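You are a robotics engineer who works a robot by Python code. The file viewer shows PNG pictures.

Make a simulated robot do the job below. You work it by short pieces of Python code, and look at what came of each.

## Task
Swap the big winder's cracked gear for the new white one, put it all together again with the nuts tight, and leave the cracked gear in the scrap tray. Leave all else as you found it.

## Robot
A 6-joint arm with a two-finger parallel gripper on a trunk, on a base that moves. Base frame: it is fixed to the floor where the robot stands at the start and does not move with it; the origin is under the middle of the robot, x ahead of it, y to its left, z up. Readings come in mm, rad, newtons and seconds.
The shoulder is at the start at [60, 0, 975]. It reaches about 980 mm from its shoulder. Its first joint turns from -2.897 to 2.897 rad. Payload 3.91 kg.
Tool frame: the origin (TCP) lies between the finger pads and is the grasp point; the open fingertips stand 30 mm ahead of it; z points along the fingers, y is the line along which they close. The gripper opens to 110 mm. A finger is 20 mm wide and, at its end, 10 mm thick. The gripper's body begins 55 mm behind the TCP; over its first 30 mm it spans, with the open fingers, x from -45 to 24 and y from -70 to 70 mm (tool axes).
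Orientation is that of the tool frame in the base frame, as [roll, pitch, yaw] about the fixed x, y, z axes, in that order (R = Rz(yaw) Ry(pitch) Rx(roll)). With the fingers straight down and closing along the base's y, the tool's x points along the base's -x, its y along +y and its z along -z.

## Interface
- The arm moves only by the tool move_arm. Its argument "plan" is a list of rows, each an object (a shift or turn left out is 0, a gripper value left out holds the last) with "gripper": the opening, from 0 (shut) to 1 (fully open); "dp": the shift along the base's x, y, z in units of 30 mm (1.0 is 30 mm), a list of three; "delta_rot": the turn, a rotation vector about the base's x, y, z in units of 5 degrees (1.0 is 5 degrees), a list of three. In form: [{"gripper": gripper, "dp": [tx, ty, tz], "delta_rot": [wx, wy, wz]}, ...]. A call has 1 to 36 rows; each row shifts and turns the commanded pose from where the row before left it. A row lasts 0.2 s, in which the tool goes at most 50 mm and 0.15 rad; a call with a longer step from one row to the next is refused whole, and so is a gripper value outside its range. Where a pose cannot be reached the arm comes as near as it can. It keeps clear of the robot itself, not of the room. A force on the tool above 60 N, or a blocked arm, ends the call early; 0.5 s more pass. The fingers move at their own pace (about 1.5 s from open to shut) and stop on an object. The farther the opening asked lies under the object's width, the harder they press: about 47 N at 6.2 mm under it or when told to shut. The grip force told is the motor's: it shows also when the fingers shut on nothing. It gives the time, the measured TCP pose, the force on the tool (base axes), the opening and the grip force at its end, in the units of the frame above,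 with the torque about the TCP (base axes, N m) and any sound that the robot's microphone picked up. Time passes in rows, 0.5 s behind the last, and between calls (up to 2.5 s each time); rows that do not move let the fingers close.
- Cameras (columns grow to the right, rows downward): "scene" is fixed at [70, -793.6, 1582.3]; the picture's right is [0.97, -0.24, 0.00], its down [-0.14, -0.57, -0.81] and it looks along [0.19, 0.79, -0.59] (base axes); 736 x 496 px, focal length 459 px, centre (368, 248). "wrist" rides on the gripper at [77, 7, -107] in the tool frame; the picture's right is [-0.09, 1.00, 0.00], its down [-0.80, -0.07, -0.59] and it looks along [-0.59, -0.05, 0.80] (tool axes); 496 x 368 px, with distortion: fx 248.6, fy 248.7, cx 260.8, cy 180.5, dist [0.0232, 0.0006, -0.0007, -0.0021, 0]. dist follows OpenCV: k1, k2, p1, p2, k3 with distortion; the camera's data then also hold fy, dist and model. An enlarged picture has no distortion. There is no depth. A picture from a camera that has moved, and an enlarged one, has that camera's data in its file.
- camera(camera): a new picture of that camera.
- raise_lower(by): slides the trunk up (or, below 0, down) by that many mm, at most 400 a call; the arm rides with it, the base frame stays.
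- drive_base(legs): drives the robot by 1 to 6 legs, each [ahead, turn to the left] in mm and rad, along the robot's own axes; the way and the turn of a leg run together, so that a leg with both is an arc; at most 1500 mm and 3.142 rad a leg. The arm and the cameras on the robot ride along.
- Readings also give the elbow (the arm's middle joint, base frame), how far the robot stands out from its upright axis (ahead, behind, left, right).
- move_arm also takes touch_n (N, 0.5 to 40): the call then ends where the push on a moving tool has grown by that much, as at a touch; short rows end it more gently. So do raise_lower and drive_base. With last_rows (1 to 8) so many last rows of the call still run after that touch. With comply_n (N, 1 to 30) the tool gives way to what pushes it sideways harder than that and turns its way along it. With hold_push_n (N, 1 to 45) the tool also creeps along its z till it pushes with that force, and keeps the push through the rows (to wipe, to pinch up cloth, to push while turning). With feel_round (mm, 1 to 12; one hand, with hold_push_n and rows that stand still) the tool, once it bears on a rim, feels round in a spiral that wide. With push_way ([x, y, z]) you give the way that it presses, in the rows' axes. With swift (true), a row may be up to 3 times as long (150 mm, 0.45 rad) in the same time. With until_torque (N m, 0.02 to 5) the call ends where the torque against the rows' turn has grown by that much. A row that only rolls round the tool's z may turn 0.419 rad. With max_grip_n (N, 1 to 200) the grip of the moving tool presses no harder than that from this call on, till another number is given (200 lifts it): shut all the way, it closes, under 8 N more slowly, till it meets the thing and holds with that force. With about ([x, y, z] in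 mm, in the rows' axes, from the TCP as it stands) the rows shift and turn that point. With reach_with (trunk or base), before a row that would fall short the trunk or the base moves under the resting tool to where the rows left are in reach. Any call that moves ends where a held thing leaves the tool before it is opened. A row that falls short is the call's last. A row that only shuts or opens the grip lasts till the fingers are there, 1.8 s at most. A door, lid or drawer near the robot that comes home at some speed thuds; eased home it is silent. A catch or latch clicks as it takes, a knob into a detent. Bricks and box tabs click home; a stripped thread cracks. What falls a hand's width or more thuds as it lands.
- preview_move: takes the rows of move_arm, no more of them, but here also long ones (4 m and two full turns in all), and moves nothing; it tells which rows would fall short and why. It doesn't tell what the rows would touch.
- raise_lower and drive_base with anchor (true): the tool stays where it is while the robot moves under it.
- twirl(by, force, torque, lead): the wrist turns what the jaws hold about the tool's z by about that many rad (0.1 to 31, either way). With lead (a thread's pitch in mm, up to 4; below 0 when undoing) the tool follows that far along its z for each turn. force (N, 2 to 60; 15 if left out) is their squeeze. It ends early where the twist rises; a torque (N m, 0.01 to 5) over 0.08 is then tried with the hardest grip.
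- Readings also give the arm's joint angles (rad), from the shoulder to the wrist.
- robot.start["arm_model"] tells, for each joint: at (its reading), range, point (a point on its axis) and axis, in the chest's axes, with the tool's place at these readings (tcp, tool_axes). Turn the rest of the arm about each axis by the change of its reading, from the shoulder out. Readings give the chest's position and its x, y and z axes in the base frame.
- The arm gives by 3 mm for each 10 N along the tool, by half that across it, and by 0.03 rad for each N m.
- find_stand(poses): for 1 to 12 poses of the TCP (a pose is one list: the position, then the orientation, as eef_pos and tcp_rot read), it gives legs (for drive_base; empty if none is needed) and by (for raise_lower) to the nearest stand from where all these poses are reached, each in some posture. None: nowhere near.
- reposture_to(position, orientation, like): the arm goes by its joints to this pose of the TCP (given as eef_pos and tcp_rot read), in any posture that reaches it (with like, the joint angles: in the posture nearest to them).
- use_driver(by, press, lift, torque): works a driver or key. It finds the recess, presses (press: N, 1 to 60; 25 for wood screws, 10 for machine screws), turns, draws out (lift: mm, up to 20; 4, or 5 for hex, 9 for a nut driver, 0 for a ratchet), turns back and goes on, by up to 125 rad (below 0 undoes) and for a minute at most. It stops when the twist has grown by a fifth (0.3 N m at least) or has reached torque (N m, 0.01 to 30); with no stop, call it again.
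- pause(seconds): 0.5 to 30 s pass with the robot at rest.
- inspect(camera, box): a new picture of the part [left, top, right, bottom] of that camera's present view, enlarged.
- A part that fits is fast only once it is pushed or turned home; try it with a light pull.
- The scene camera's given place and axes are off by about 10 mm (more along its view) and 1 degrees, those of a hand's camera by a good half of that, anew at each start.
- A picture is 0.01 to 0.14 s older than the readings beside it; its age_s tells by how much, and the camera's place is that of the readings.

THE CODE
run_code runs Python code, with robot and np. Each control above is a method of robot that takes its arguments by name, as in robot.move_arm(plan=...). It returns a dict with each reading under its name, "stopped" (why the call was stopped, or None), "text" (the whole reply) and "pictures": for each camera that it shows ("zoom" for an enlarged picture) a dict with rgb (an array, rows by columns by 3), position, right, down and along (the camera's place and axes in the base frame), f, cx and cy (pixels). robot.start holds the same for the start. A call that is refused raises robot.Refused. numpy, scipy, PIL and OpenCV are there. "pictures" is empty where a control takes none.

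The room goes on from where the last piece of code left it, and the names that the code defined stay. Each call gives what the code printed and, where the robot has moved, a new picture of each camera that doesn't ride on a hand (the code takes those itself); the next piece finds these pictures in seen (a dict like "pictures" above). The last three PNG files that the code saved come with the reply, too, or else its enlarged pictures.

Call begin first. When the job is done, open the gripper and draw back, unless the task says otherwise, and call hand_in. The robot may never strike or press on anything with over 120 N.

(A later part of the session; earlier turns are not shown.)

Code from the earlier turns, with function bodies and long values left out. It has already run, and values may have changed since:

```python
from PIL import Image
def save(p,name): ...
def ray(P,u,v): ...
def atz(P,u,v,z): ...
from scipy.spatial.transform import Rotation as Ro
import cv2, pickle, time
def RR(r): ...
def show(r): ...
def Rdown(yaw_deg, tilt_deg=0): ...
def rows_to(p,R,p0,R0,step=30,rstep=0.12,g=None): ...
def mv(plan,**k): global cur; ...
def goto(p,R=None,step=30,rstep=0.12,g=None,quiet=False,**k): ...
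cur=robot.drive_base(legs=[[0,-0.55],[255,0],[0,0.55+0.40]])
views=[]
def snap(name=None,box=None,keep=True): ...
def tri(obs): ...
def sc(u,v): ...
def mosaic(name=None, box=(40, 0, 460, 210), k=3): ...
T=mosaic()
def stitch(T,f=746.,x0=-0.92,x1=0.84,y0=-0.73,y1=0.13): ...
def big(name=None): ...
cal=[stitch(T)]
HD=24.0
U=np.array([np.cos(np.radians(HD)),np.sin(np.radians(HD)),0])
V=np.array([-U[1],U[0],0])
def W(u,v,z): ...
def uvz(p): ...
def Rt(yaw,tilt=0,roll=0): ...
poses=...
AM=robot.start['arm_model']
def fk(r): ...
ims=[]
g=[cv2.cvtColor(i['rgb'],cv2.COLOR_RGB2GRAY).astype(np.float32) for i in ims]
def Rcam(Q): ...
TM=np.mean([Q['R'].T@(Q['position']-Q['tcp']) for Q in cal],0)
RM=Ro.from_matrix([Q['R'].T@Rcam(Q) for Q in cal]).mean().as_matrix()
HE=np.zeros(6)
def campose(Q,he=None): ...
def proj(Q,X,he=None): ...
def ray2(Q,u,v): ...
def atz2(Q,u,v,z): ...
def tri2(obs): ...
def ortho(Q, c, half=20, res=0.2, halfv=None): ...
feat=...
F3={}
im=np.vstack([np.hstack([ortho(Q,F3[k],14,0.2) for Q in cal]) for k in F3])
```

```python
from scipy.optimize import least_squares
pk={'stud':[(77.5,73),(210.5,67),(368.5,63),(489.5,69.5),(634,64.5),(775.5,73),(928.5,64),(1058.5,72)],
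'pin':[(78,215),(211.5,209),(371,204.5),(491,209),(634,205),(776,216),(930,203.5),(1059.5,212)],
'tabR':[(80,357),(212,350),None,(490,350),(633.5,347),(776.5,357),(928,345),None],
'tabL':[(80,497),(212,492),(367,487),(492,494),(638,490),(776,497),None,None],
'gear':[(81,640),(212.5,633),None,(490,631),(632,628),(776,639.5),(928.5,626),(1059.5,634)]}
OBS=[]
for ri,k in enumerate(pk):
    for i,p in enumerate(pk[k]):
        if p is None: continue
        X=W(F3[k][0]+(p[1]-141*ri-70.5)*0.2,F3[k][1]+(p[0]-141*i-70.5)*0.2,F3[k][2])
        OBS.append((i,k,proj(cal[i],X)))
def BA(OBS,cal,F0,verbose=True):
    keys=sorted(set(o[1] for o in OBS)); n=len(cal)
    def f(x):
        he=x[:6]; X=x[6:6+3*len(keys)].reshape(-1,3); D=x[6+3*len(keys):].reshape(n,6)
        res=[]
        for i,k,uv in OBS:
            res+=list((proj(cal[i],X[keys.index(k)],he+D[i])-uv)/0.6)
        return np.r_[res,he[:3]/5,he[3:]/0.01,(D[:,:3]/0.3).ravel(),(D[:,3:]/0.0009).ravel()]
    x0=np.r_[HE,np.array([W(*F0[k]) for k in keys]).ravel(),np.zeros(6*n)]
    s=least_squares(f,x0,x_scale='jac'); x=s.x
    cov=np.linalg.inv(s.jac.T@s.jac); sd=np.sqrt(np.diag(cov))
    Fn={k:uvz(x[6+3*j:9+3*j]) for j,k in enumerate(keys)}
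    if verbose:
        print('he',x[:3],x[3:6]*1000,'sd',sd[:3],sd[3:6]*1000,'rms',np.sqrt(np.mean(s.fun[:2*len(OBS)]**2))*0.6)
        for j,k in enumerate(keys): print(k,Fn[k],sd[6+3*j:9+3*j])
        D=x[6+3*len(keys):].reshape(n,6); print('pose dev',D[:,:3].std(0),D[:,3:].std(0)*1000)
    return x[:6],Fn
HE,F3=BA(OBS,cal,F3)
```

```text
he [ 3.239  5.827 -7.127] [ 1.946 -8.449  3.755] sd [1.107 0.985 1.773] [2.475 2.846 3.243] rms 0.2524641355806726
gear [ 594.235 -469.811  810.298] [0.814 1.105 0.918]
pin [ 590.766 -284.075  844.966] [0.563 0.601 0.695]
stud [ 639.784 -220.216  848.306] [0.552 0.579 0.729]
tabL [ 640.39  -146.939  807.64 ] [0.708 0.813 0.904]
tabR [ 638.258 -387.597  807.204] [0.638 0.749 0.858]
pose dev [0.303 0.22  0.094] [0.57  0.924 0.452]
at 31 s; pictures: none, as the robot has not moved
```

```python
def tool_est(Q=None):
    Q=Q or snap(keep=False)
    Rc=Rcam(Q); R=Rc@RM.T; return np.array(Q['position'])-R@TM, R
CMD=dict(p=None,R=None)
def sync():
    p,R=tool_est(); CMD['p']=p; CMD['R']=R
sync()
def pose_str(p,R):
    z=R[:,2]; yaw=np.degrees(np.arctan2(-R[1,0],-R[0,0]))
    return f"uvz {np.round(uvz(p),2)} yaw {yaw:.2f} lean(u,v) {np.degrees(z@U):.2f},{np.degrees(z@V):.2f}"
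def where():
    p,R=tool_est(); F=np.array(cur['contact_force']); T=np.array(cur['wrist_torque'])
    print(pose_str(p,R),'| F',np.round(uvz(F),1),'T',np.round(uvz(T),2),'w',cur['grip_width'],'gf',cur['gripper_force'],'stop',cur['stopped'], ('SOUND '+str([l for l in cur['text'].split('\n') if 'sound' in l or 'heard' in l]) if ('sound' in cur['text'] or 'heard' in cur['text']) else ''))
    return p,R
def go(p,R=None,step=30,rstep=0.12,g=None,quiet=False,resync=True,**k):
    # p in table frame uvz
    if resync: sync()
    R=CMD['R'] if R is None else R
    pl=rows_to(W(*p),R,CMD['p'],CMD['R'],step,rstep,g)
    while pl:
        r=mv(pl[:36],**k); pl=pl[36:]
        if r['stopped']: break
    CMD['p']=W(*p); CMD['R']=R
    if not quiet: where()
    return r
go((594,-470,1000),Rt(24),g=0.7)
go((594,-470,890),Rt(24))
cal.append(big('a.png'))
print(tri2([(cal[3],336,425),(cal[0],*proj(cal[0],atz(views[0],134,146,900)))]))
```

```text
uvz [ 593.89 -469.28  998.84] yaw 24.24 lean(u,v) -0.24,0.01 | F [-0.1  0.4 -0.5] T [-0.03  0.    0.03] w 77.0 gf 0.1 stop None 
uvz [ 593.78 -470.87  890.61] yaw 24.23 lean(u,v) -0.32,0.18 | F [-0.1  0.   0.9] T [-0.04  0.01  0.02] w 77.0 gf 0.0 stop None 
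(array([ 672.957, -410.034,  895.411]), array([3.21, 3.21]))
at 34 s; pictures: scene, a.png
```

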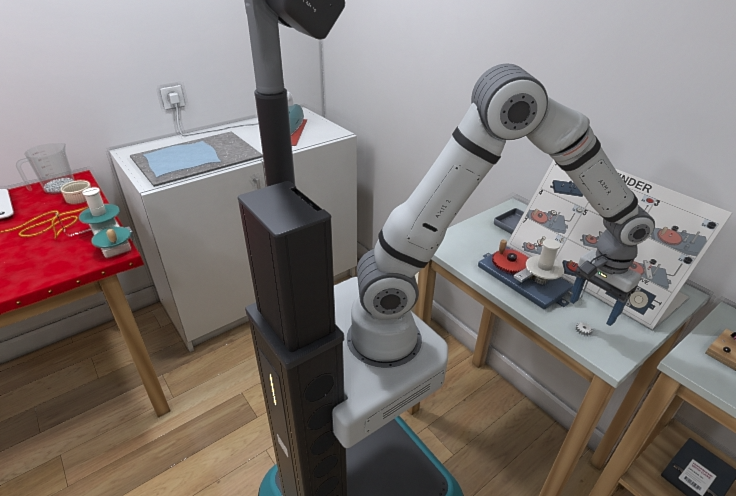

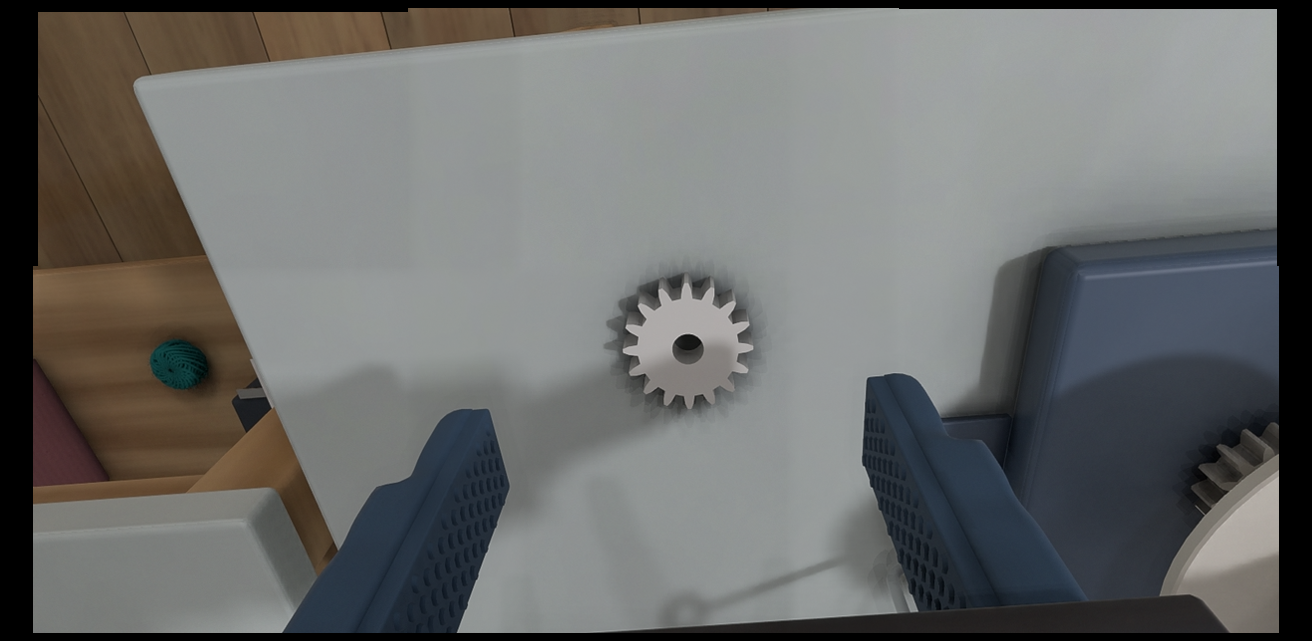

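```python
print(cur['joint angles'])
for y in (-30,-80,70,130):
    go((594,-470,890),Rt(y)); cal.append(big())
go((594,-470,890),Rt(24))
go((580,-470,870),Rt(24,-20)); cal.append(big())
go((594,-470,880),Rt(24,20)); cal.append(big())
go((594,-470,1000),Rt(24,0))
im=np.vstack([np.hstack([ortho(Q,F3['gear'],22,0.15) for Q in cal[8:12]]),np.hstack([ortho(Q,F3['gear'],22,0.15) for Q in cal[11:15]])])
Image.fromarray(im).save('a.png'); save(cal[10],'b.png')
```

```text
[0.541, 0.37, 0.0, 2.0, -0.002, 0.777, -0.571]
uvz [ 594.65 -469.15  889.2 ] yaw -30.44 lean(u,v) 0.15,-0.45 | F [ 1.1 -0.6  0.2] T [-0.03 -0.03  0.01] w 77.0 gf 0.0 stop None 
uvz [ 595.61 -470.38  890.01] yaw -79.95 lean(u,v) 0.27,0.11 | F [-0.4  0.2  0.6] T [0.02 0.01 0.02] w 77.0 gf 0.1 stop None 
uvz [ 591.94 -470.45  890.11] yaw 70.57 lean(u,v) 0.03,-0.10 | F [0.5 0.1 0.8] T [-0.02 -0.    0.  ] w 77.0 gf 0.1 stop None 
uvz [ 595.46 -469.87  890.72] yaw 129.61 lean(u,v) 0.03,0.42 | F [-0.2  0.8 -0.1] T [-0.01  0.01  0.02] w 77.0 gf 0.1 stop None 
uvz [ 592.84 -469.49  891.11] yaw 23.84 lean(u,v) -0.30,-0.32 | F [-0.2 -0.4  0.6] T [ 0.03  0.01 -0.02] w 77.0 gf 0.0 stop None 
uvz [ 579.8  -468.74  870.41] yaw 24.19 lean(u,v) 19.38,0.31 | F [-0.4  0.1 -0.2] T [0.03 0.02 0.01] w 77.0 gf 0.1 stop None 
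uvz [ 593.52 -471.48  881.09] yaw 24.07 lean(u,v) -19.69,-0.09 | F [-1.5  0.4  0.7] T [0.   0.01 0.05] w 77.0 gf 0.1 stop None 
uvz [ 595.36 -470.33  998.77] yaw 24.14 lean(u,v) 0.22,-0.03 | F [ 0.1  0.1 -0.9] T [-0.    0.02  0.01] w 77.0 gf 0.1 stop None
at 53 s; pictures: scene, a.png, b.png
```

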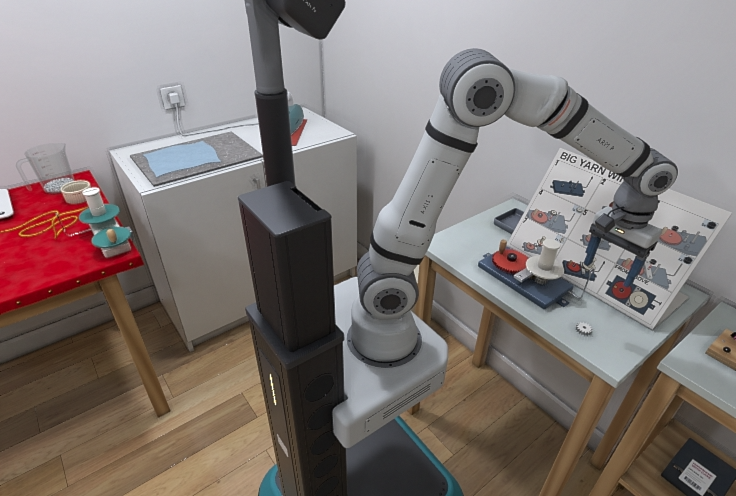

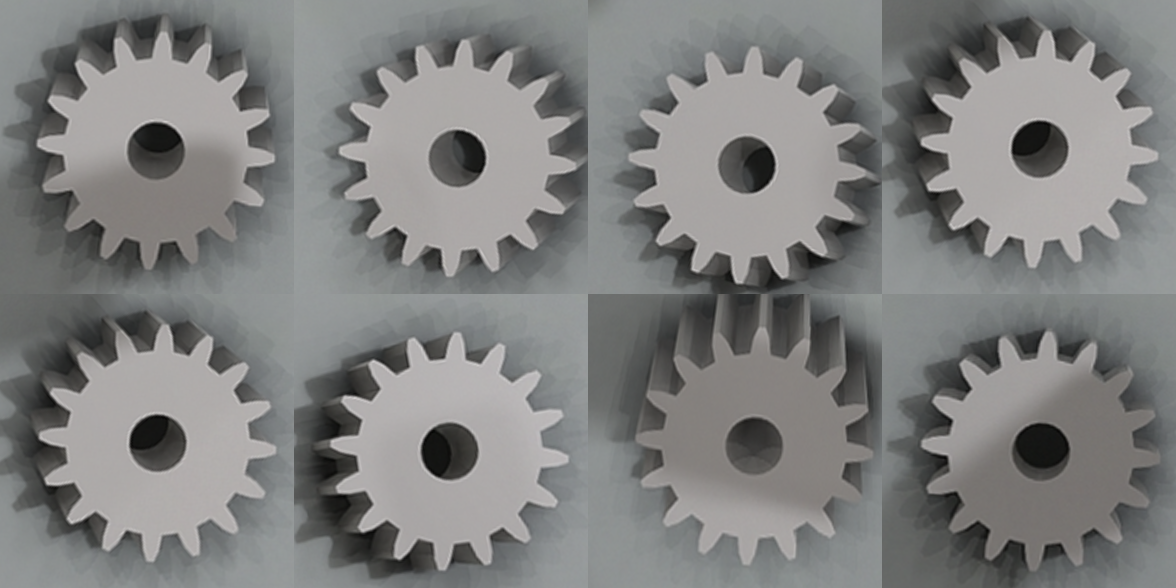

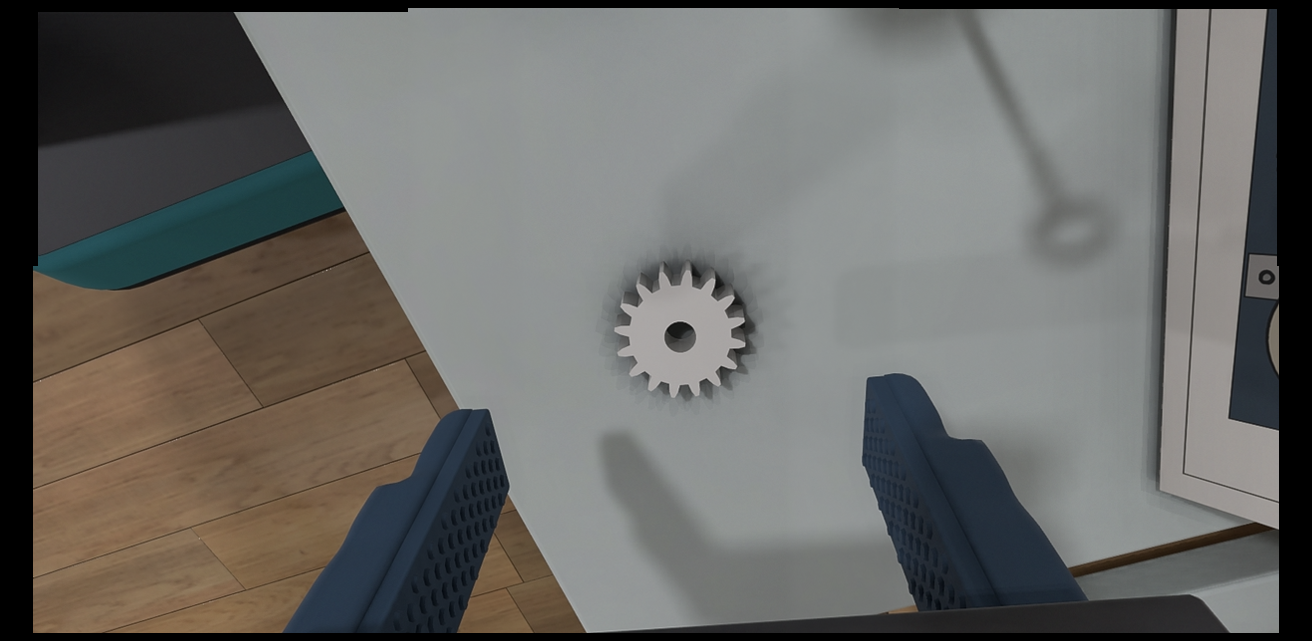

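```python
from scipy.ndimage import map_coordinates, gaussian_filter
def circfit(Q,c,r,span=1.0,arc=None,sign=0,ret_pts=False,n=90,iters=3):
    # fit a horizontal circle at height c[2] (table frame) to edges in picture Q
    im=gaussian_filter(Q['rgb'].astype(np.float32),(0.7,0.7,0))
    c=np.array(c,float)
    ang=np.linspace(0,2*np.pi,n,endpoint=False) if arc is None else np.radians(np.concatenate([np.linspace(a,b,max(5,int(n*(b-a)/360))) for a,b in arc]))
    for it in range(iters):
        sp=span if it==0 else max(span*0.6**it,0.4)
        rr=np.arange(r-sp,r+sp,0.03)
        uu=c[0]+np.outer(np.cos(ang),rr); vv=c[1]+np.outer(np.sin(ang),rr)
        m=proj(Q,uu[...,None]*U+vv[...,None]*V+np.array([0,0,c[2]]))
        pr=np.stack([map_coordinates(im[...,k],[m[...,1],m[...,0]],order=3,mode='nearest') for k in range(3)],-1)
        gr=np.gradient(pr,axis=1)
        s=np.linalg.norm(gr,axis=-1) if sign==0 else sign*gr.sum(-1)
        j=s.argmax(1); ii=np.arange(len(ang)); pu,pv=uu[ii,j],vv[ii,j]
        ft=least_squares(lambda x:np.hypot(pu-x[0],pv-x[1])-x[2],[c[0],c[1],r],loss='cauchy',f_scale=0.1)
        c[:2]=ft.x[:2]; r=ft.x[2]
    return c,r,np.median(np.abs(ft.fun))
hc={8:(156,151),9:(457.5-294,158),10:(747-588,164.5),11:(1040-882,150),12:(449.5-294,451-294),13:(754-588,446-294),14:(1042-882,452-294)}
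for i,(x,y) in hc.items():
    c0=F3['gear']+np.array([(y-147)*0.15,(x-147)*0.15,0])
    c,r,e=circfit(cal[i],c0,4.3,0.8); print(i,c0,c,r,e)
    OBS.append((i,'gear',proj(cal[i],W(*c))))
HE,F3=BA(OBS,cal,F3)
for i in hc: print(circfit(cal[i],F3['gear'],4.3,1.0))
```

```text
8 [ 594.835 -468.461  810.298] [ 594.808 -468.481  810.298] 4.2864904126761365 0.013941799731596927
9 [ 595.885 -467.336  810.298] [ 595.934 -467.392  810.298] 4.270922168333917 0.014418493498686846
10 [ 596.86  -468.011  810.298] [ 596.93  -468.064  810.298] 4.2713738792756395 0.011805176738802103
11 [ 594.685 -468.161  810.298] [ 594.547 -468.206  810.298] 4.256816073378755 0.011527916055062981
12 [ 595.735 -468.536  810.298] [ 595.772 -468.52   810.298] 4.280137870755896 0.010293561429295828
13 [ 594.985 -466.961  810.298] [ 594.997 -466.941  810.298] 4.291210039852238 0.00881863555357043
14 [ 595.885 -467.861  810.298] [ 595.854 -468.024  810.298] 4.307568595623346 0.018700111500234318
he [ 1.939  5.432 -3.977] [ 1.66  -4.291  2.199] sd [0.464 0.617 0.763] [2.115 1.973 1.587] rms 0.26797753505972305
gear [ 595.778 -468.31   810.059] [0.174 0.175 0.65 ]
pin [ 591.697 -284.395  844.693] [0.309 0.241 0.574]
stud [ 640.084 -220.909  848.108] [0.396 0.335 0.629]
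tabL [ 640.483 -148.103  807.792] [0.54  0.551 0.837]
tabR [ 639.114 -386.719  807.164] [0.314 0.238 0.718]
pose dev [0.31  0.219 0.11 ] [0.56  0.76  0.408]
(array([ 595.378, -469.059,  810.059]), np.float64(4.2317661592077345), np.float64(0.014254449309866857))
(array([ 595.798, -468.228,  810.059]), np.float64(4.216339899891408), np.float64(0.013869215843594684))
(array([ 596.227, -468.525,  810.059]), np.float64(4.215953750510731), np.float64(0.009353931070480215))
(array([ 595.321, -468.182,  810.059]), np.float64(4.201387435664032), np.float64(0.007856688402406498))
(array([ 596.145, -467.802,  810.059]), np.float64(4.225579185577188), np.float64(0.010970675373927818))
(array([ 595.789, -467.581,  810.059]), np.float64(4.238079272834283), np.float64(0.010682610502091627))
(array([ 595.9  , -468.56 ,  810.059]), np.float64(4.2482951364328025), np.float64(0.01918542717613425))
at 53 s; pictures: none, as the robot has not moved
```

```python
def toolcam():
    # camera pose in the tool frame
    return TM+RM@HE[:3], RM@Ro.from_rotvec(HE[3:]).as_matrix()
def projtool(Q,X):
    o,Rc=toolcam(); c=(np.asarray(X,float)-o)@Rc
    return np.stack([Q['f']*c[...,0]/c[...,2]+Q['cx'],Q['f']*c[...,1]/c[...,2]+Q['cy']],-1)
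def tool_atz(Q,u,v,z):
    o,Rc=toolcam(); d=Rc@np.array([(u-Q['cx'])/Q['f'],(v-Q['cy'])/Q['f'],1]); return o+d*(z-o[2])/d[2]
print(toolcam()[0])
for Q,w,pts in ((cal[8],77,[(488,409),(509,485),(868,378),(863,462)]),(cal[1],110,[(412,416),(437,491),(949,371),(940,455)])):
    print(projtool(Q,[(10,-w/2,30),(-10,-w/2,30),(10,w/2,30),(-10,w/2,30)]))
    print([tool_atz(Q,*p,30) for p in pts])
mv([dict(gripper=24/110)]); print(cur['grip_width'])
Q=snap('a.png',[205,115,288,177]);
im=Q['rgb'].copy(); w=cur['grip_width']
for p in projtool(Q,[(10,-w/2,30),(-10,-w/2,30),(10,w/2,30),(-10,w/2,30)]): cv2.circle(im,tuple(np.round(p).astype(int)),2,(255,0,0),-1)
Image.fromarray(cv2.resize(im,None,fx=2,fy=2)).save('a.png')
big('b.png');
```

```text
[  74.608    8.911 -113.26 ]
[[491.35  402.694]
 [513.228 483.886]
 [862.501 371.21 ]
 [858.188 456.855]]
[array([  8.644, -39.56 ,  30.   ]), array([-10.203, -39.518,  30.   ]), array([ 8.412, 39.689, 30.   ]), array([-11.402,  39.612,  30.   ])]
[[414.518 409.212]
 [441.643 489.496]
 [944.847 364.225]
 [934.532 450.872]]
[array([  8.51 , -56.016,  30.   ]), array([-10.298, -56.165,  30.   ]), array([ 8.45 , 56.003, 30.   ]), array([-11.149,  56.297,  30.   ])]
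24.1
at 54 s; pictures: scene, a.png, b.png
```

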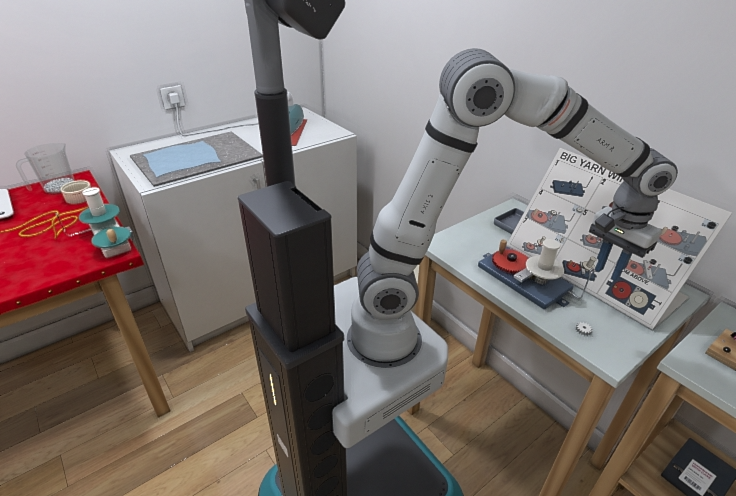

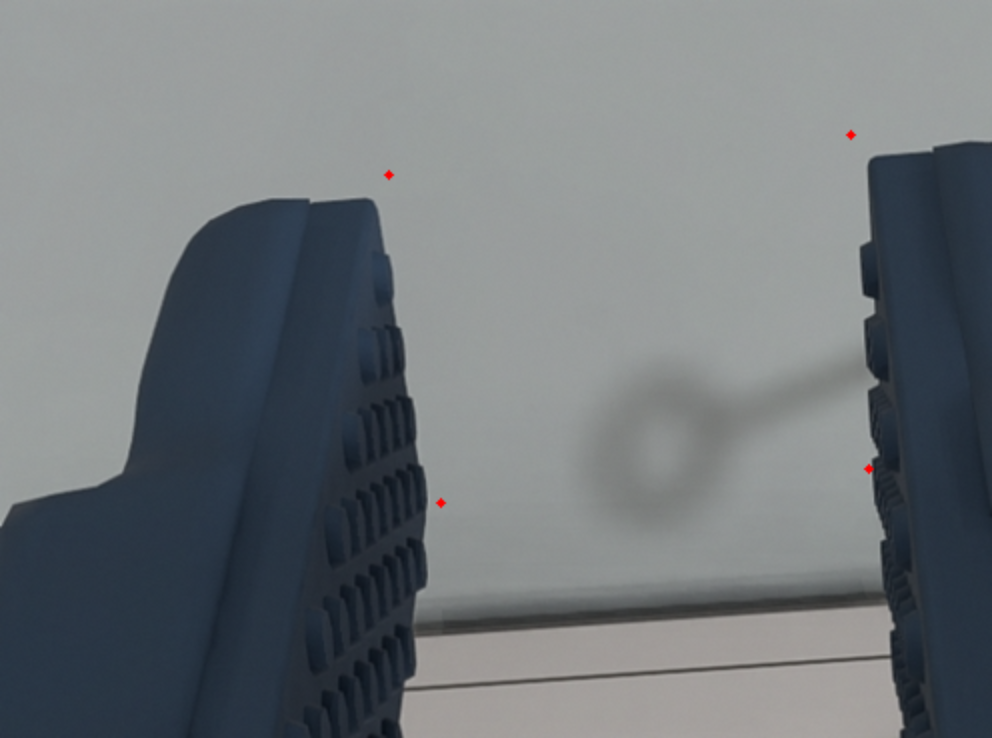

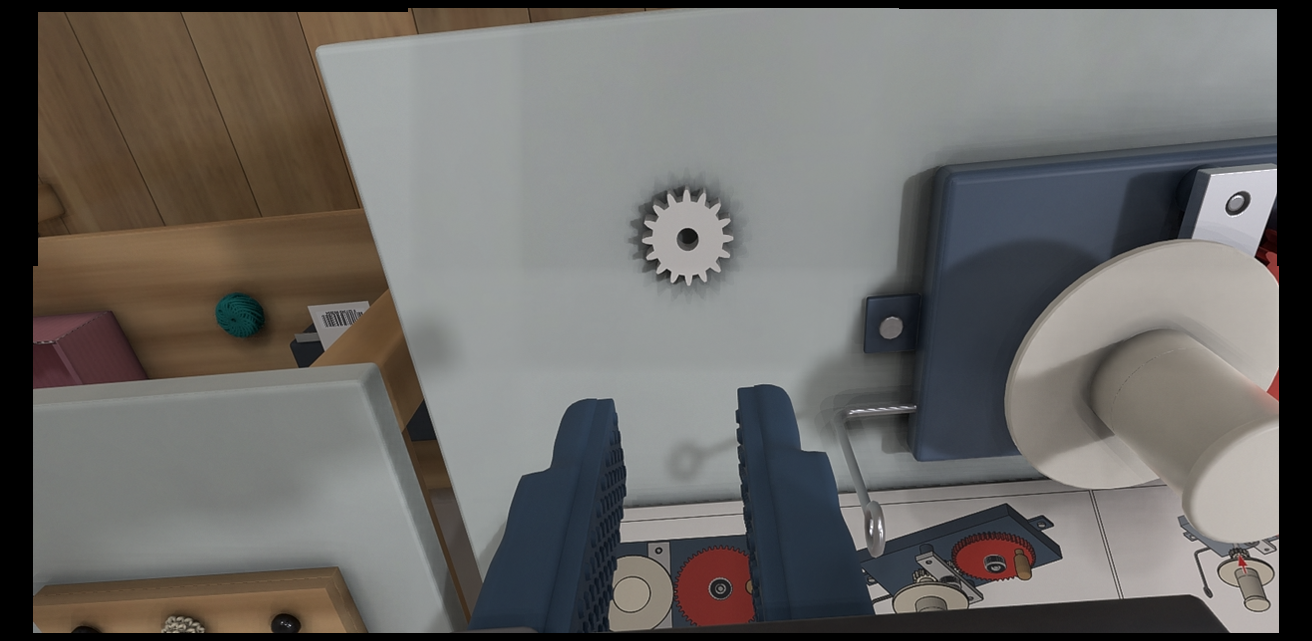

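```python
print('top',tri2([(cal[1],586,504),(cal[3],630,538),(cal[5],593,535)]))
print('flange',tri2([(cal[1],605,395),(cal[3],640,428),(cal[5],602,380)]))
print('handle',tri2([(cal[3],904,578),(cal[0],*proj(cal[0],atz(views[0],343,84,880),np.zeros(6)))]))
print('eye',tri2([(cal[3],334,425),(stitch(mosaic()),875,529)]))
go((540,-400,1000),Rt(24,-25),g=1.0)
pl=rows_to(W(545,-295,900),Rt(24,-35),CMD['p'],CMD['R'])
print(robot.preview_move(plan=pl)['text'])
```

```text
top (array([ 637.439, -314.695,  940.292]), array([0.28, 0.39, 0.12]))
flange (array([ 637.276, -315.453,  865.793]), array([0.91, 1.46, 0.62]))
handle (array([ 638.929, -187.51 ,  876.954]), array([0.35, 0.35]))
eye (array([ 674.81 , -410.312,  899.512]), array([0.89, 0.89]))
uvz [ 537.38 -399.92  999.63] yaw 23.65 lean(u,v) 24.59,0.00 | F [ 0.5  0.3 -0.1] T [ 0.03  0.03 -0.01] w 107.1 gf 2.1 stop None 
would fall short: row 4, 5 (row 4: joint 3 at its end (1 is at the shoulder); short by 26.0 mm and 0.035 rad; the last pose is in reach with the trunk moved by -100.0 mm; with reach_with the robot looks for a place from which the rows are in reach)
at 55 s; pictures: scene, 180_zoom.png, 181_zoom.png, 182_zoom.png
```

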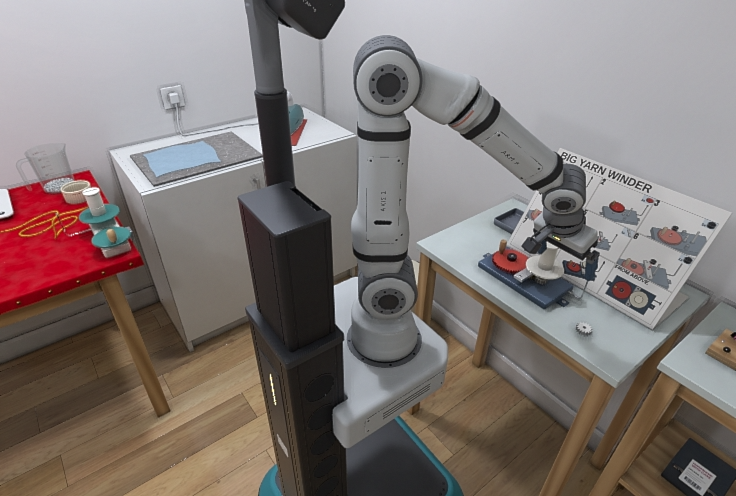

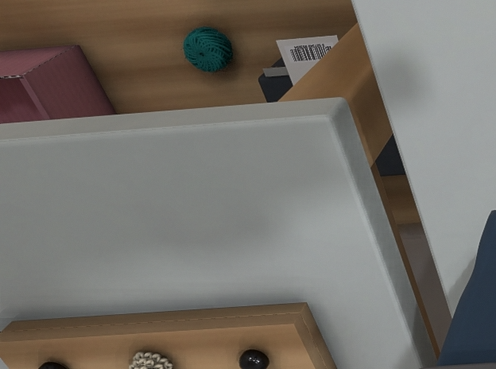

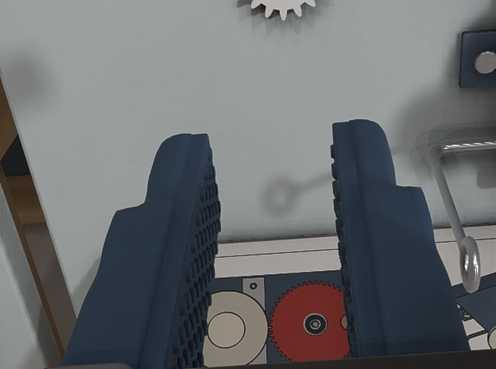

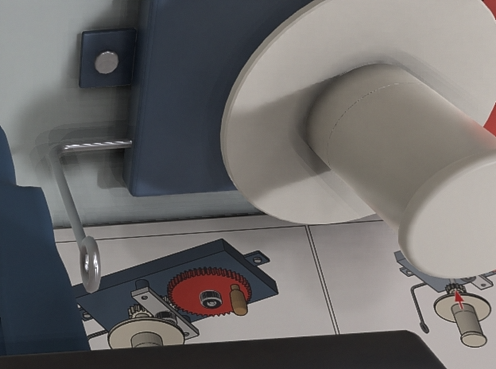

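```python
pl=rows_to(W(550,-400,880),Rt(60,-35),CMD['p'],CMD['R'])
t=robot.preview_move(plan=pl)['text']; print(t)
if 'short' not in t or 'no row' in t.lower():
    go((550,-400,880),Rt(60,-35)); side1=big('a.png')
```

```text
every row is in reach
uvz [ 551.8  -400.56  879.37] yaw 60.12 lean(u,v) 26.63,19.22 | F [ 0.1  0.5 -0.2] T [-0.04 -0.04  0.  ] w 109.5 gf 0.0 stop None
at 57 s; pictures: scene, a.png
```

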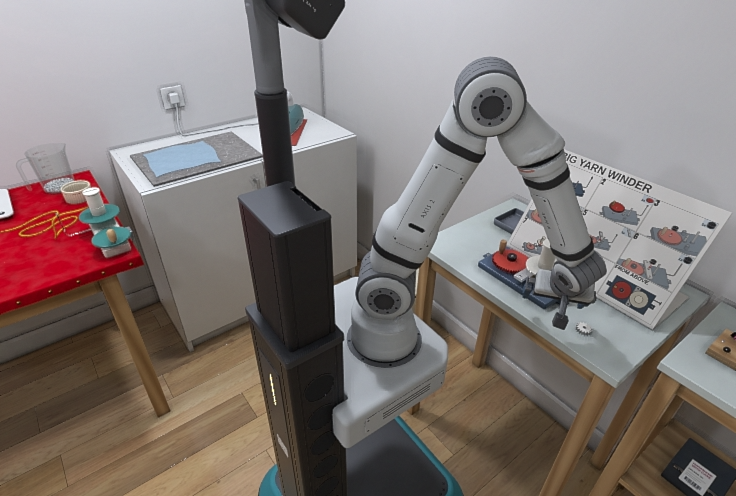

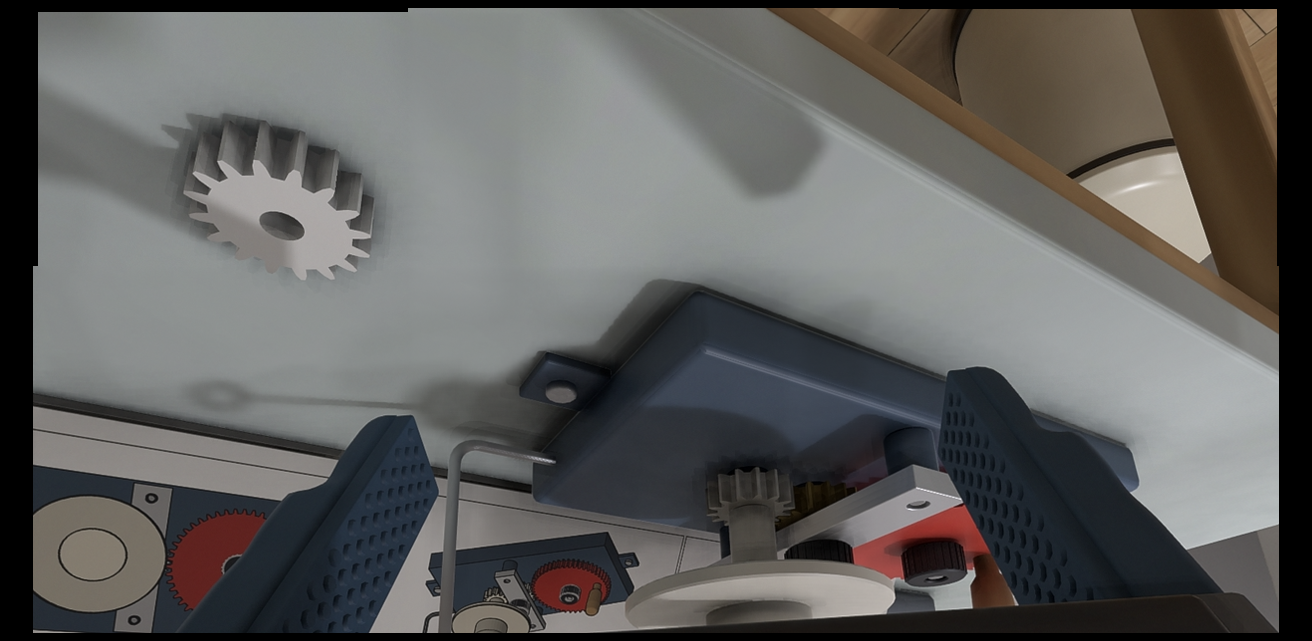

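```python
Q=snap(None,[255,135,338,197]); Image.fromarray(cv2.resize(Q['rgb'][::-1,::-1],None,fx=2,fy=2,interpolation=cv2.INTER_CUBIC)).save('a.png'); side1z=Q
for i in (0,1,3,4,5,6,7):
    print(i,circfit(cal[i],(637.4,-314.7,940),19.5,2.0,arc=[(-80,80)]),circfit(cal[i],(637.4,-314.7,866),42,3.0,arc=[(120,300)]))
```

```text
0 (array([ 639.945, -313.883,  940.   ]), np.float64(19.61607392984119), np.float64(0.06502368944629033)) (array([ 641.787, -314.433,  866.   ]), np.float64(46.17517936133689), np.float64(0.06203015777407472))
1 (array([ 639.266, -315.432,  940.   ]), np.float64(19.690077984150406), np.float64(0.0348342671738493)) (array([ 635.679, -314.985,  866.   ]), np.float64(40.752616080276994), np.float64(0.5255634410325669))
3 (array([ 639.019, -314.144,  940.   ]), np.float64(19.31475475239765), np.float64(0.05415576970473168)) (array([ 639.917, -314.105,  866.   ]), np.float64(45.45214473424812), np.float64(0.061468196585771295))
4 (array([ 639.835, -315.095,  940.   ]), np.float64(19.592087887050464), np.float64(0.06703429573799191)) (array([ 640.405, -316.19 ,  866.   ]), np.float64(45.70028410040514), np.float64(0.03121684766419719))
5 (array([ 640.172, -315.475,  940.   ]), np.float64(19.619997621114898), np.float64(0.04713140189624632)) (array([ 641.601, -315.851,  866.   ]), np.float64(45.51298996138791), np.float64(0.07914362439053235))
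6 (array([ 638.879, -313.936,  940.   ]), np.float64(19.510991178683295), np.float64(0.08129985603976841)) (array([ 639.722, -313.363,  866.   ]), np.float64(45.34687329327051), np.float64(0.03218820559178681))
7 (array([ 639.182, -314.151,  940.   ]), np.float64(20.149803849569054), np.float64(0.18628854706039455)) (array([ 642.657, -316.476,  866.   ]), np.float64(47.23024506937316), np.float64(0.1533630626614837))
at 57 s; pictures: a.png
```

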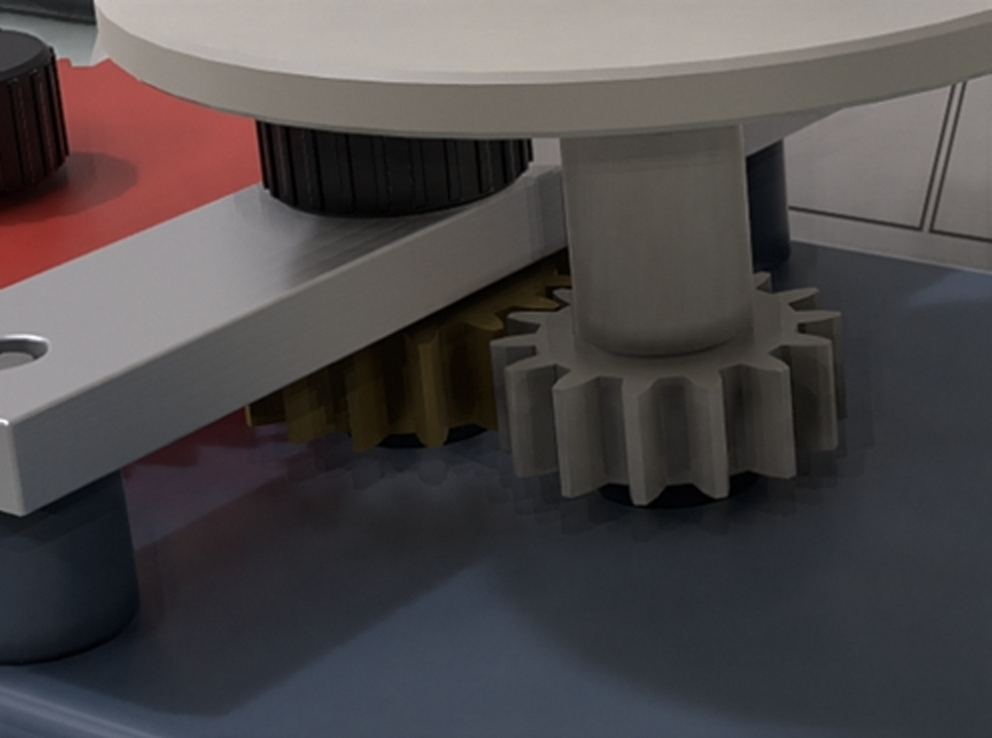

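```python
def axis_dist(Q,u,v,c):
    o,d=ray2(Q,u,v); o=uvz(o); d=uvz(d)
    t=((np.array(c)-o[:2])@d[:2])/(d[:2]@d[:2]); p=o+t*d
    return np.round([np.linalg.norm(p[:2]-c),p[2]],2)
SP=np.array([639.5,-314.9]); ID=np.array([639.7,-284.9]); CR=np.array([640.1,-220.9])
for p in [(554,400),(650,400),(545,490),(648,490),(531,530),(655,535)]: print(axis_dist(cal[5],*p,SP))
f=lambda x,y:(496-x/2-0.5,369-y/2-0.5)
for p in [(562,140),(743,130),(575,320),(751,320),(491,342),(841,315),(835,445),(97,20)]: print('side',p,axis_dist(side1z,*f(*p),SP))
for p in [(257,122),(263,185),(532,142),(531,170)]: print('nut',p,axis_dist(side1z,*f(*p),ID))
go((550,-400,900),Rt(24,0),g=0.3)
go((550,-400,838),Rt(24,0))
r=go((550,-400,824),step=1,touch_n=2.5,resync=False)
print(r['text'])
Qz=snap(keep=False)
go((550,-400,880))
```

```text
[ 17.98 878.31]
[ 17.31 873.12]
[ 16.99 922.54]
[ 17.05 918.86]
[ 19.66 940.25]
[ 19.49 938.59]
side (562, 140) [  7.11 852.85]
side (743, 130) [  8.6  852.48]
side (575, 320) [  7.41 836.13]
side (751, 320) [  8.13 834.74]
side (491, 342) [ 14.92 834.99]
side (841, 315) [ 16.15 834.79]
side (835, 445) [ 14.9  822.22]
side (97, 20) [ 44.2  868.55]
nut (257, 122) [ 11.67 851.51]
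nut (263, 185) [ 11.84 845.44]
nut (532, 142) [ 13.07 846.89]
nut (531, 170) [ 12.73 844.16]
uvz [ 548.88 -398.92  901.92] yaw 23.88 lean(u,v) -0.18,0.00 | F [-0.9  0.1  0.4] T [ 0.   -0.02  0.02] w 32.5 gf 0.1 stop None 
uvz [ 550.93 -398.78  835.8 ] yaw 23.99 lean(u,v) -0.03,0.13 | F [-0.3 -0.1 -0.2] T [-0.01 -0.02 -0.02] w 32.5 gf 0.0 stop None 
uvz [ 551.32 -399.51  831.72] yaw 23.95 lean(u,v) -0.02,0.10 | F [0.1 0.3 1. ] T [ 0.01 -0.03 -0.01] w 32.5 gf 0.0 stop stopped in row 10: the force on the tool changed by as much as was asked; the commanded pose now lies on the row's line, as far along as the tool got 
t: 62.4
eef_pos: [667.5, -140.8, 830.6]
tcp_rot: [3.141, -0.003, -2.723]
contact_force: [0.0, 0.3, 1.0]
wrist_torque: [0.02, -0.02, -0.01]
grip_width: 32.5
gripper_force: 0.0
joint angles: [0.449, 0.354, 0.0, 2.265, 0.0, 0.524, -0.475]
elbow: [450.9, -124.4, 1338.3]
joints allow a turn about the tool's z of: [3.491, -2.443]
trunk travel left (down, up): [-400.0, 210.0]
robot x, y, heading: [220.2, -141.0, 0.393]
stands out: [471.0, 260.0, 263.0, 263.0]
chest position: [221.1, -141.7, 974.4]
chest axes: [[0.9244, 0.3813, -0.0001], [-0.3813, 0.9244, 0.0], [0.0001, 0.0, 1.0]]
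stopped in row 10: the force on the tool changed by as much as was asked; the commanded pose now lies on the row's line, as far along as the tool got
uvz [ 550.22 -400.73  878.73] yaw 23.96 lean(u,v) -0.10,0.08 | F [ 0.   0.3 -0.8] T [ 0.03 -0.    0.04] w 32.5 gf 0.0 stop None
at 63 s; pictures: scene
```

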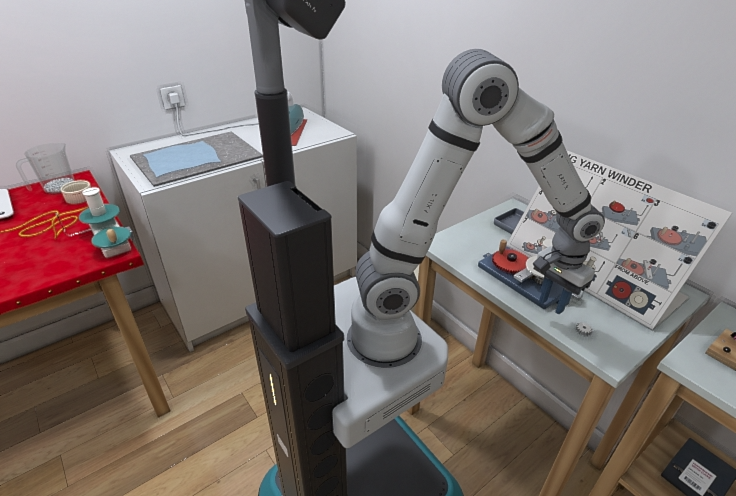

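```python
def padview(Q,y,res=0.1):
    xs=np.arange(-20,20,res); zs=np.arange(40,-40,-res)
    xx,zz=np.meshgrid(xs,zs)
    m=projtool(Q,np.stack([xx,np.full_like(xx,y),zz],-1)).astype(np.float32)
    im=cv2.remap(Q['rgb'],m[...,0],m[...,1],cv2.INTER_CUBIC)
    im=np.clip(im.astype(float)*2.2,0,255).astype(np.uint8)
    for x in (-10,0,10): im[::4,int(round((x+20)/res))]=(255,0,0)
    for z in (30,0): im[int(round((40-z)/res)),::4]=(255,0,0)
    return im
Image.fromarray(np.hstack([padview(cal[1],-55.7),padview(cal[1],55.7),padview(side1,-55.5),padview(side1,55.5)])).save('a.png')
```

```text
at 63 s; pictures: a.png
```

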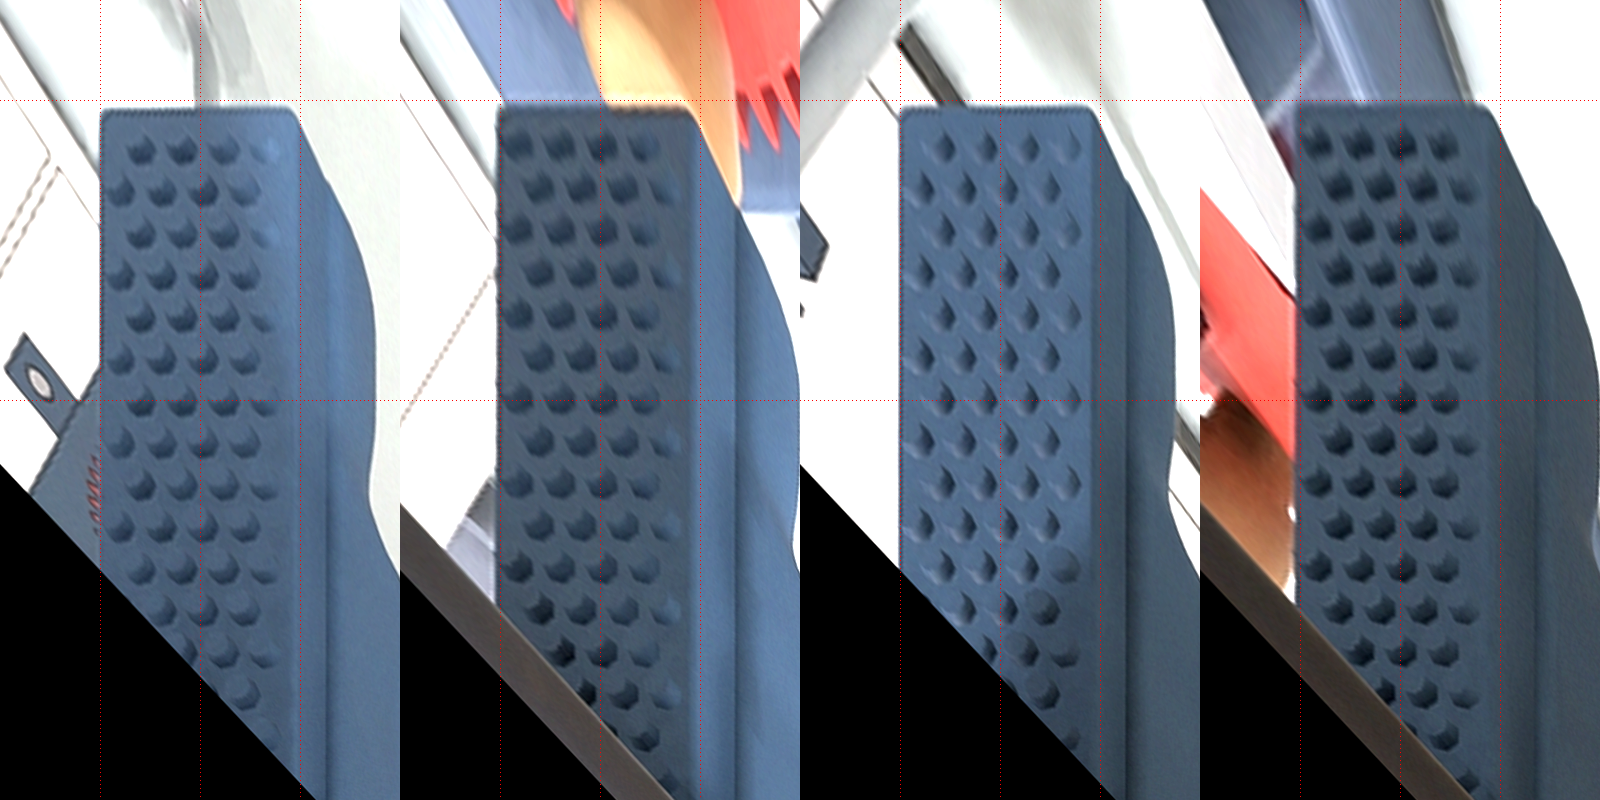

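```python
go((550,-400,1010),g=1.0,quiet=True)
go((620,-70,1010),Rt(24)); left1=big('a.png')
go((760,-50,1040),Rt(24,-5)); left2=big('b.png')
```

```text
uvz [ 618.05  -71.08 1009.96] yaw 23.88 lean(u,v) 0.21,-0.09 | F [-0.2  0.2  0.1] T [0.04 0.01 0.01] w 110.0 gf 0.1 stop None 
uvz [ 760.27  -49.19 1040.11] yaw 24.36 lean(u,v) 4.91,0.20 | F [ 0.6 -0.2 -0.1] T [-0.01 -0.02 -0.02] w 110.0 gf 0.0 stop None
at 69 s; pictures: scene, a.png, b.png
```

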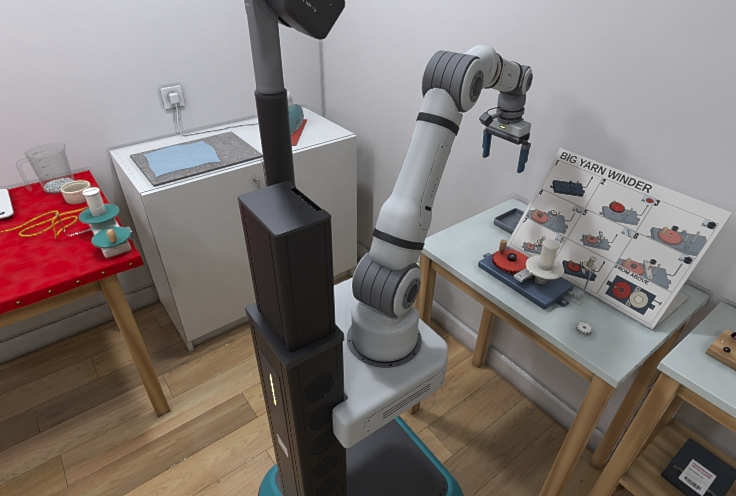

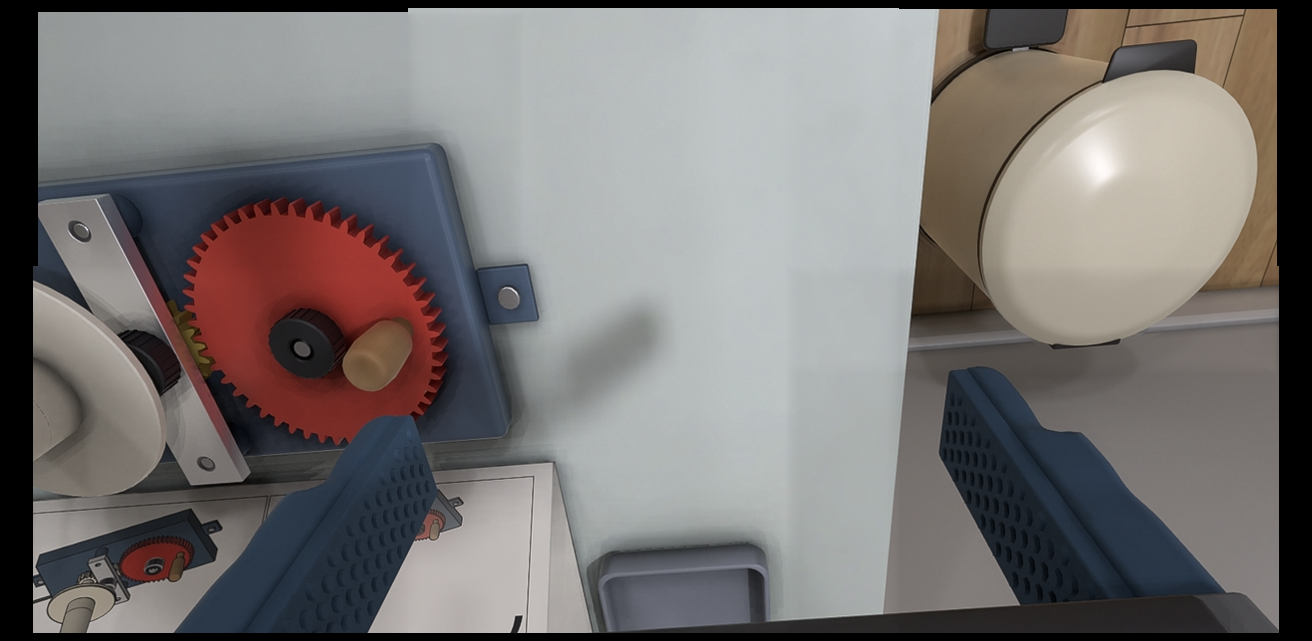

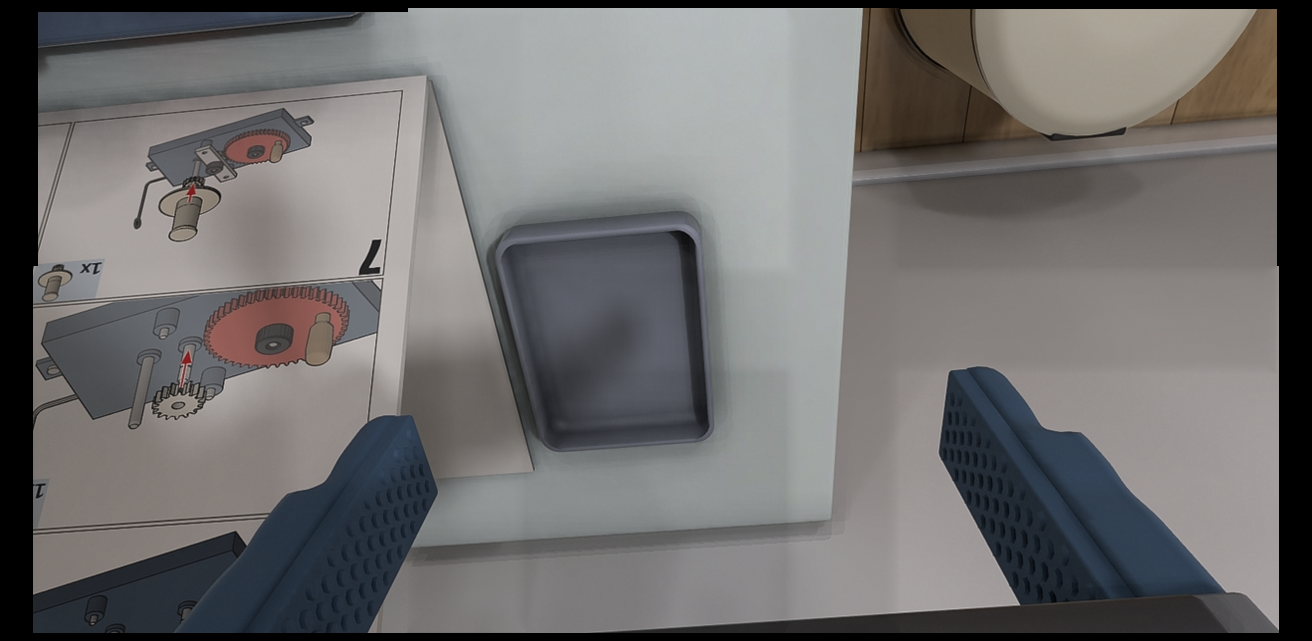

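```python
print('tray',[atz2(left2,*p,820) for p in [(497,240),(700,230),(714,440),(545,452)]])
print(tri2([(left1,685,568),(left2,598,234)]))
print('edge',[atz2(left2,*p,801) for p in [(862,20),(832,520)]],atz2(left1,936,20,801),atz2(cal[8],136,82,801),atz2(cal[1],700,30,801))
print('board',atz2(left2,428,77,803),atz2(left2,534,470,803))
print('farpin',tri2([(left1,206,464),(cal[0],*proj(cal[0],W(687.7,-285.2,844.7)))]),atz2(left1,206,464,844.7),atz2(left1,80,231,844.7))
def fine(p,R,tol=0.35,rtol=0.15,n=3,**k):
    for i in range(n):
        pe,Re=tool_est()
        dp=W(*p)-pe; rv=Ro.from_matrix(R@Re.T).as_rotvec()
        if np.linalg.norm(dp)<tol*1.3 and np.degrees(np.linalg.norm(rv))<rtol*1.3: break
        gain=0.7
        mv([dict(dp=list(map(float,gain*dp/30)),delta_rot=list(map(float,gain*np.degrees(rv)/5))),dict(dp=[0,0,0])],**k)
    CMD['p']=W(*p); CMD['R']=R
    return where()
YW=23.67
go((640,-150,1020),Rt(YW),g=64/110,quiet=True)
go((639.5,-314.9,1000),Rt(YW)); fine((639.5,-314.9,1000),Rt(YW))
sp_above=big('a.png')
print(circfit(sp_above,(639.5,-314.9,940),19.6,1.5),circfit(sp_above,(639.5,-314.9,868),45,2.0,arc=[(110,250)]))
```

```text
tray [array([ 781.529, -128.961,  820.   ]), array([785.043, -42.105, 820.   ]), array([891.177, -42.647, 820.   ]), array([ 890.584, -131.364,  820.   ])]
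(array([783.807, -86.268, 817.299]), array([0.37, 0.37]))
edge [array([719.197,  25.169, 801.   ]), array([966.877,  24.325, 801.   ])] [559.45  23.71 801.  ] [ 523.483 -591.388  801.   ] [ 526.067 -269.755  801.   ]
board [ 722.812 -144.728  803.   ] [ 913.139 -144.754  803.   ]
farpin (array([ 687.402, -285.274,  844.154]), array([0.5, 0.5])) [ 686.566 -284.727  844.7  ] [ 590.826 -283.857  844.7  ]
uvz [ 639.35 -314.53  999.64] yaw 23.67 lean(u,v) -0.01,0.08 | F [-0.9  0.1  0.4] T [-0.02 -0.01  0.  ] w 63.5 gf 0.1 stop None 
uvz [ 640.33 -313.98  998.66] yaw 23.70 lean(u,v) -0.17,-0.11 | F [ 0.2  0.5 -0.1] T [ 0.03 -0.03  0.  ] w 63.5 gf 0.1 stop None 
(array([ 638.333, -314.367,  940.   ]), np.float64(19.805686997273945), np.float64(0.11971418868321138)) (array([ 639.475, -314.557,  868.   ]), np.float64(44.96578283298234), np.float64(0.05930456952864205))
at 74 s; pictures: scene, a.png
```

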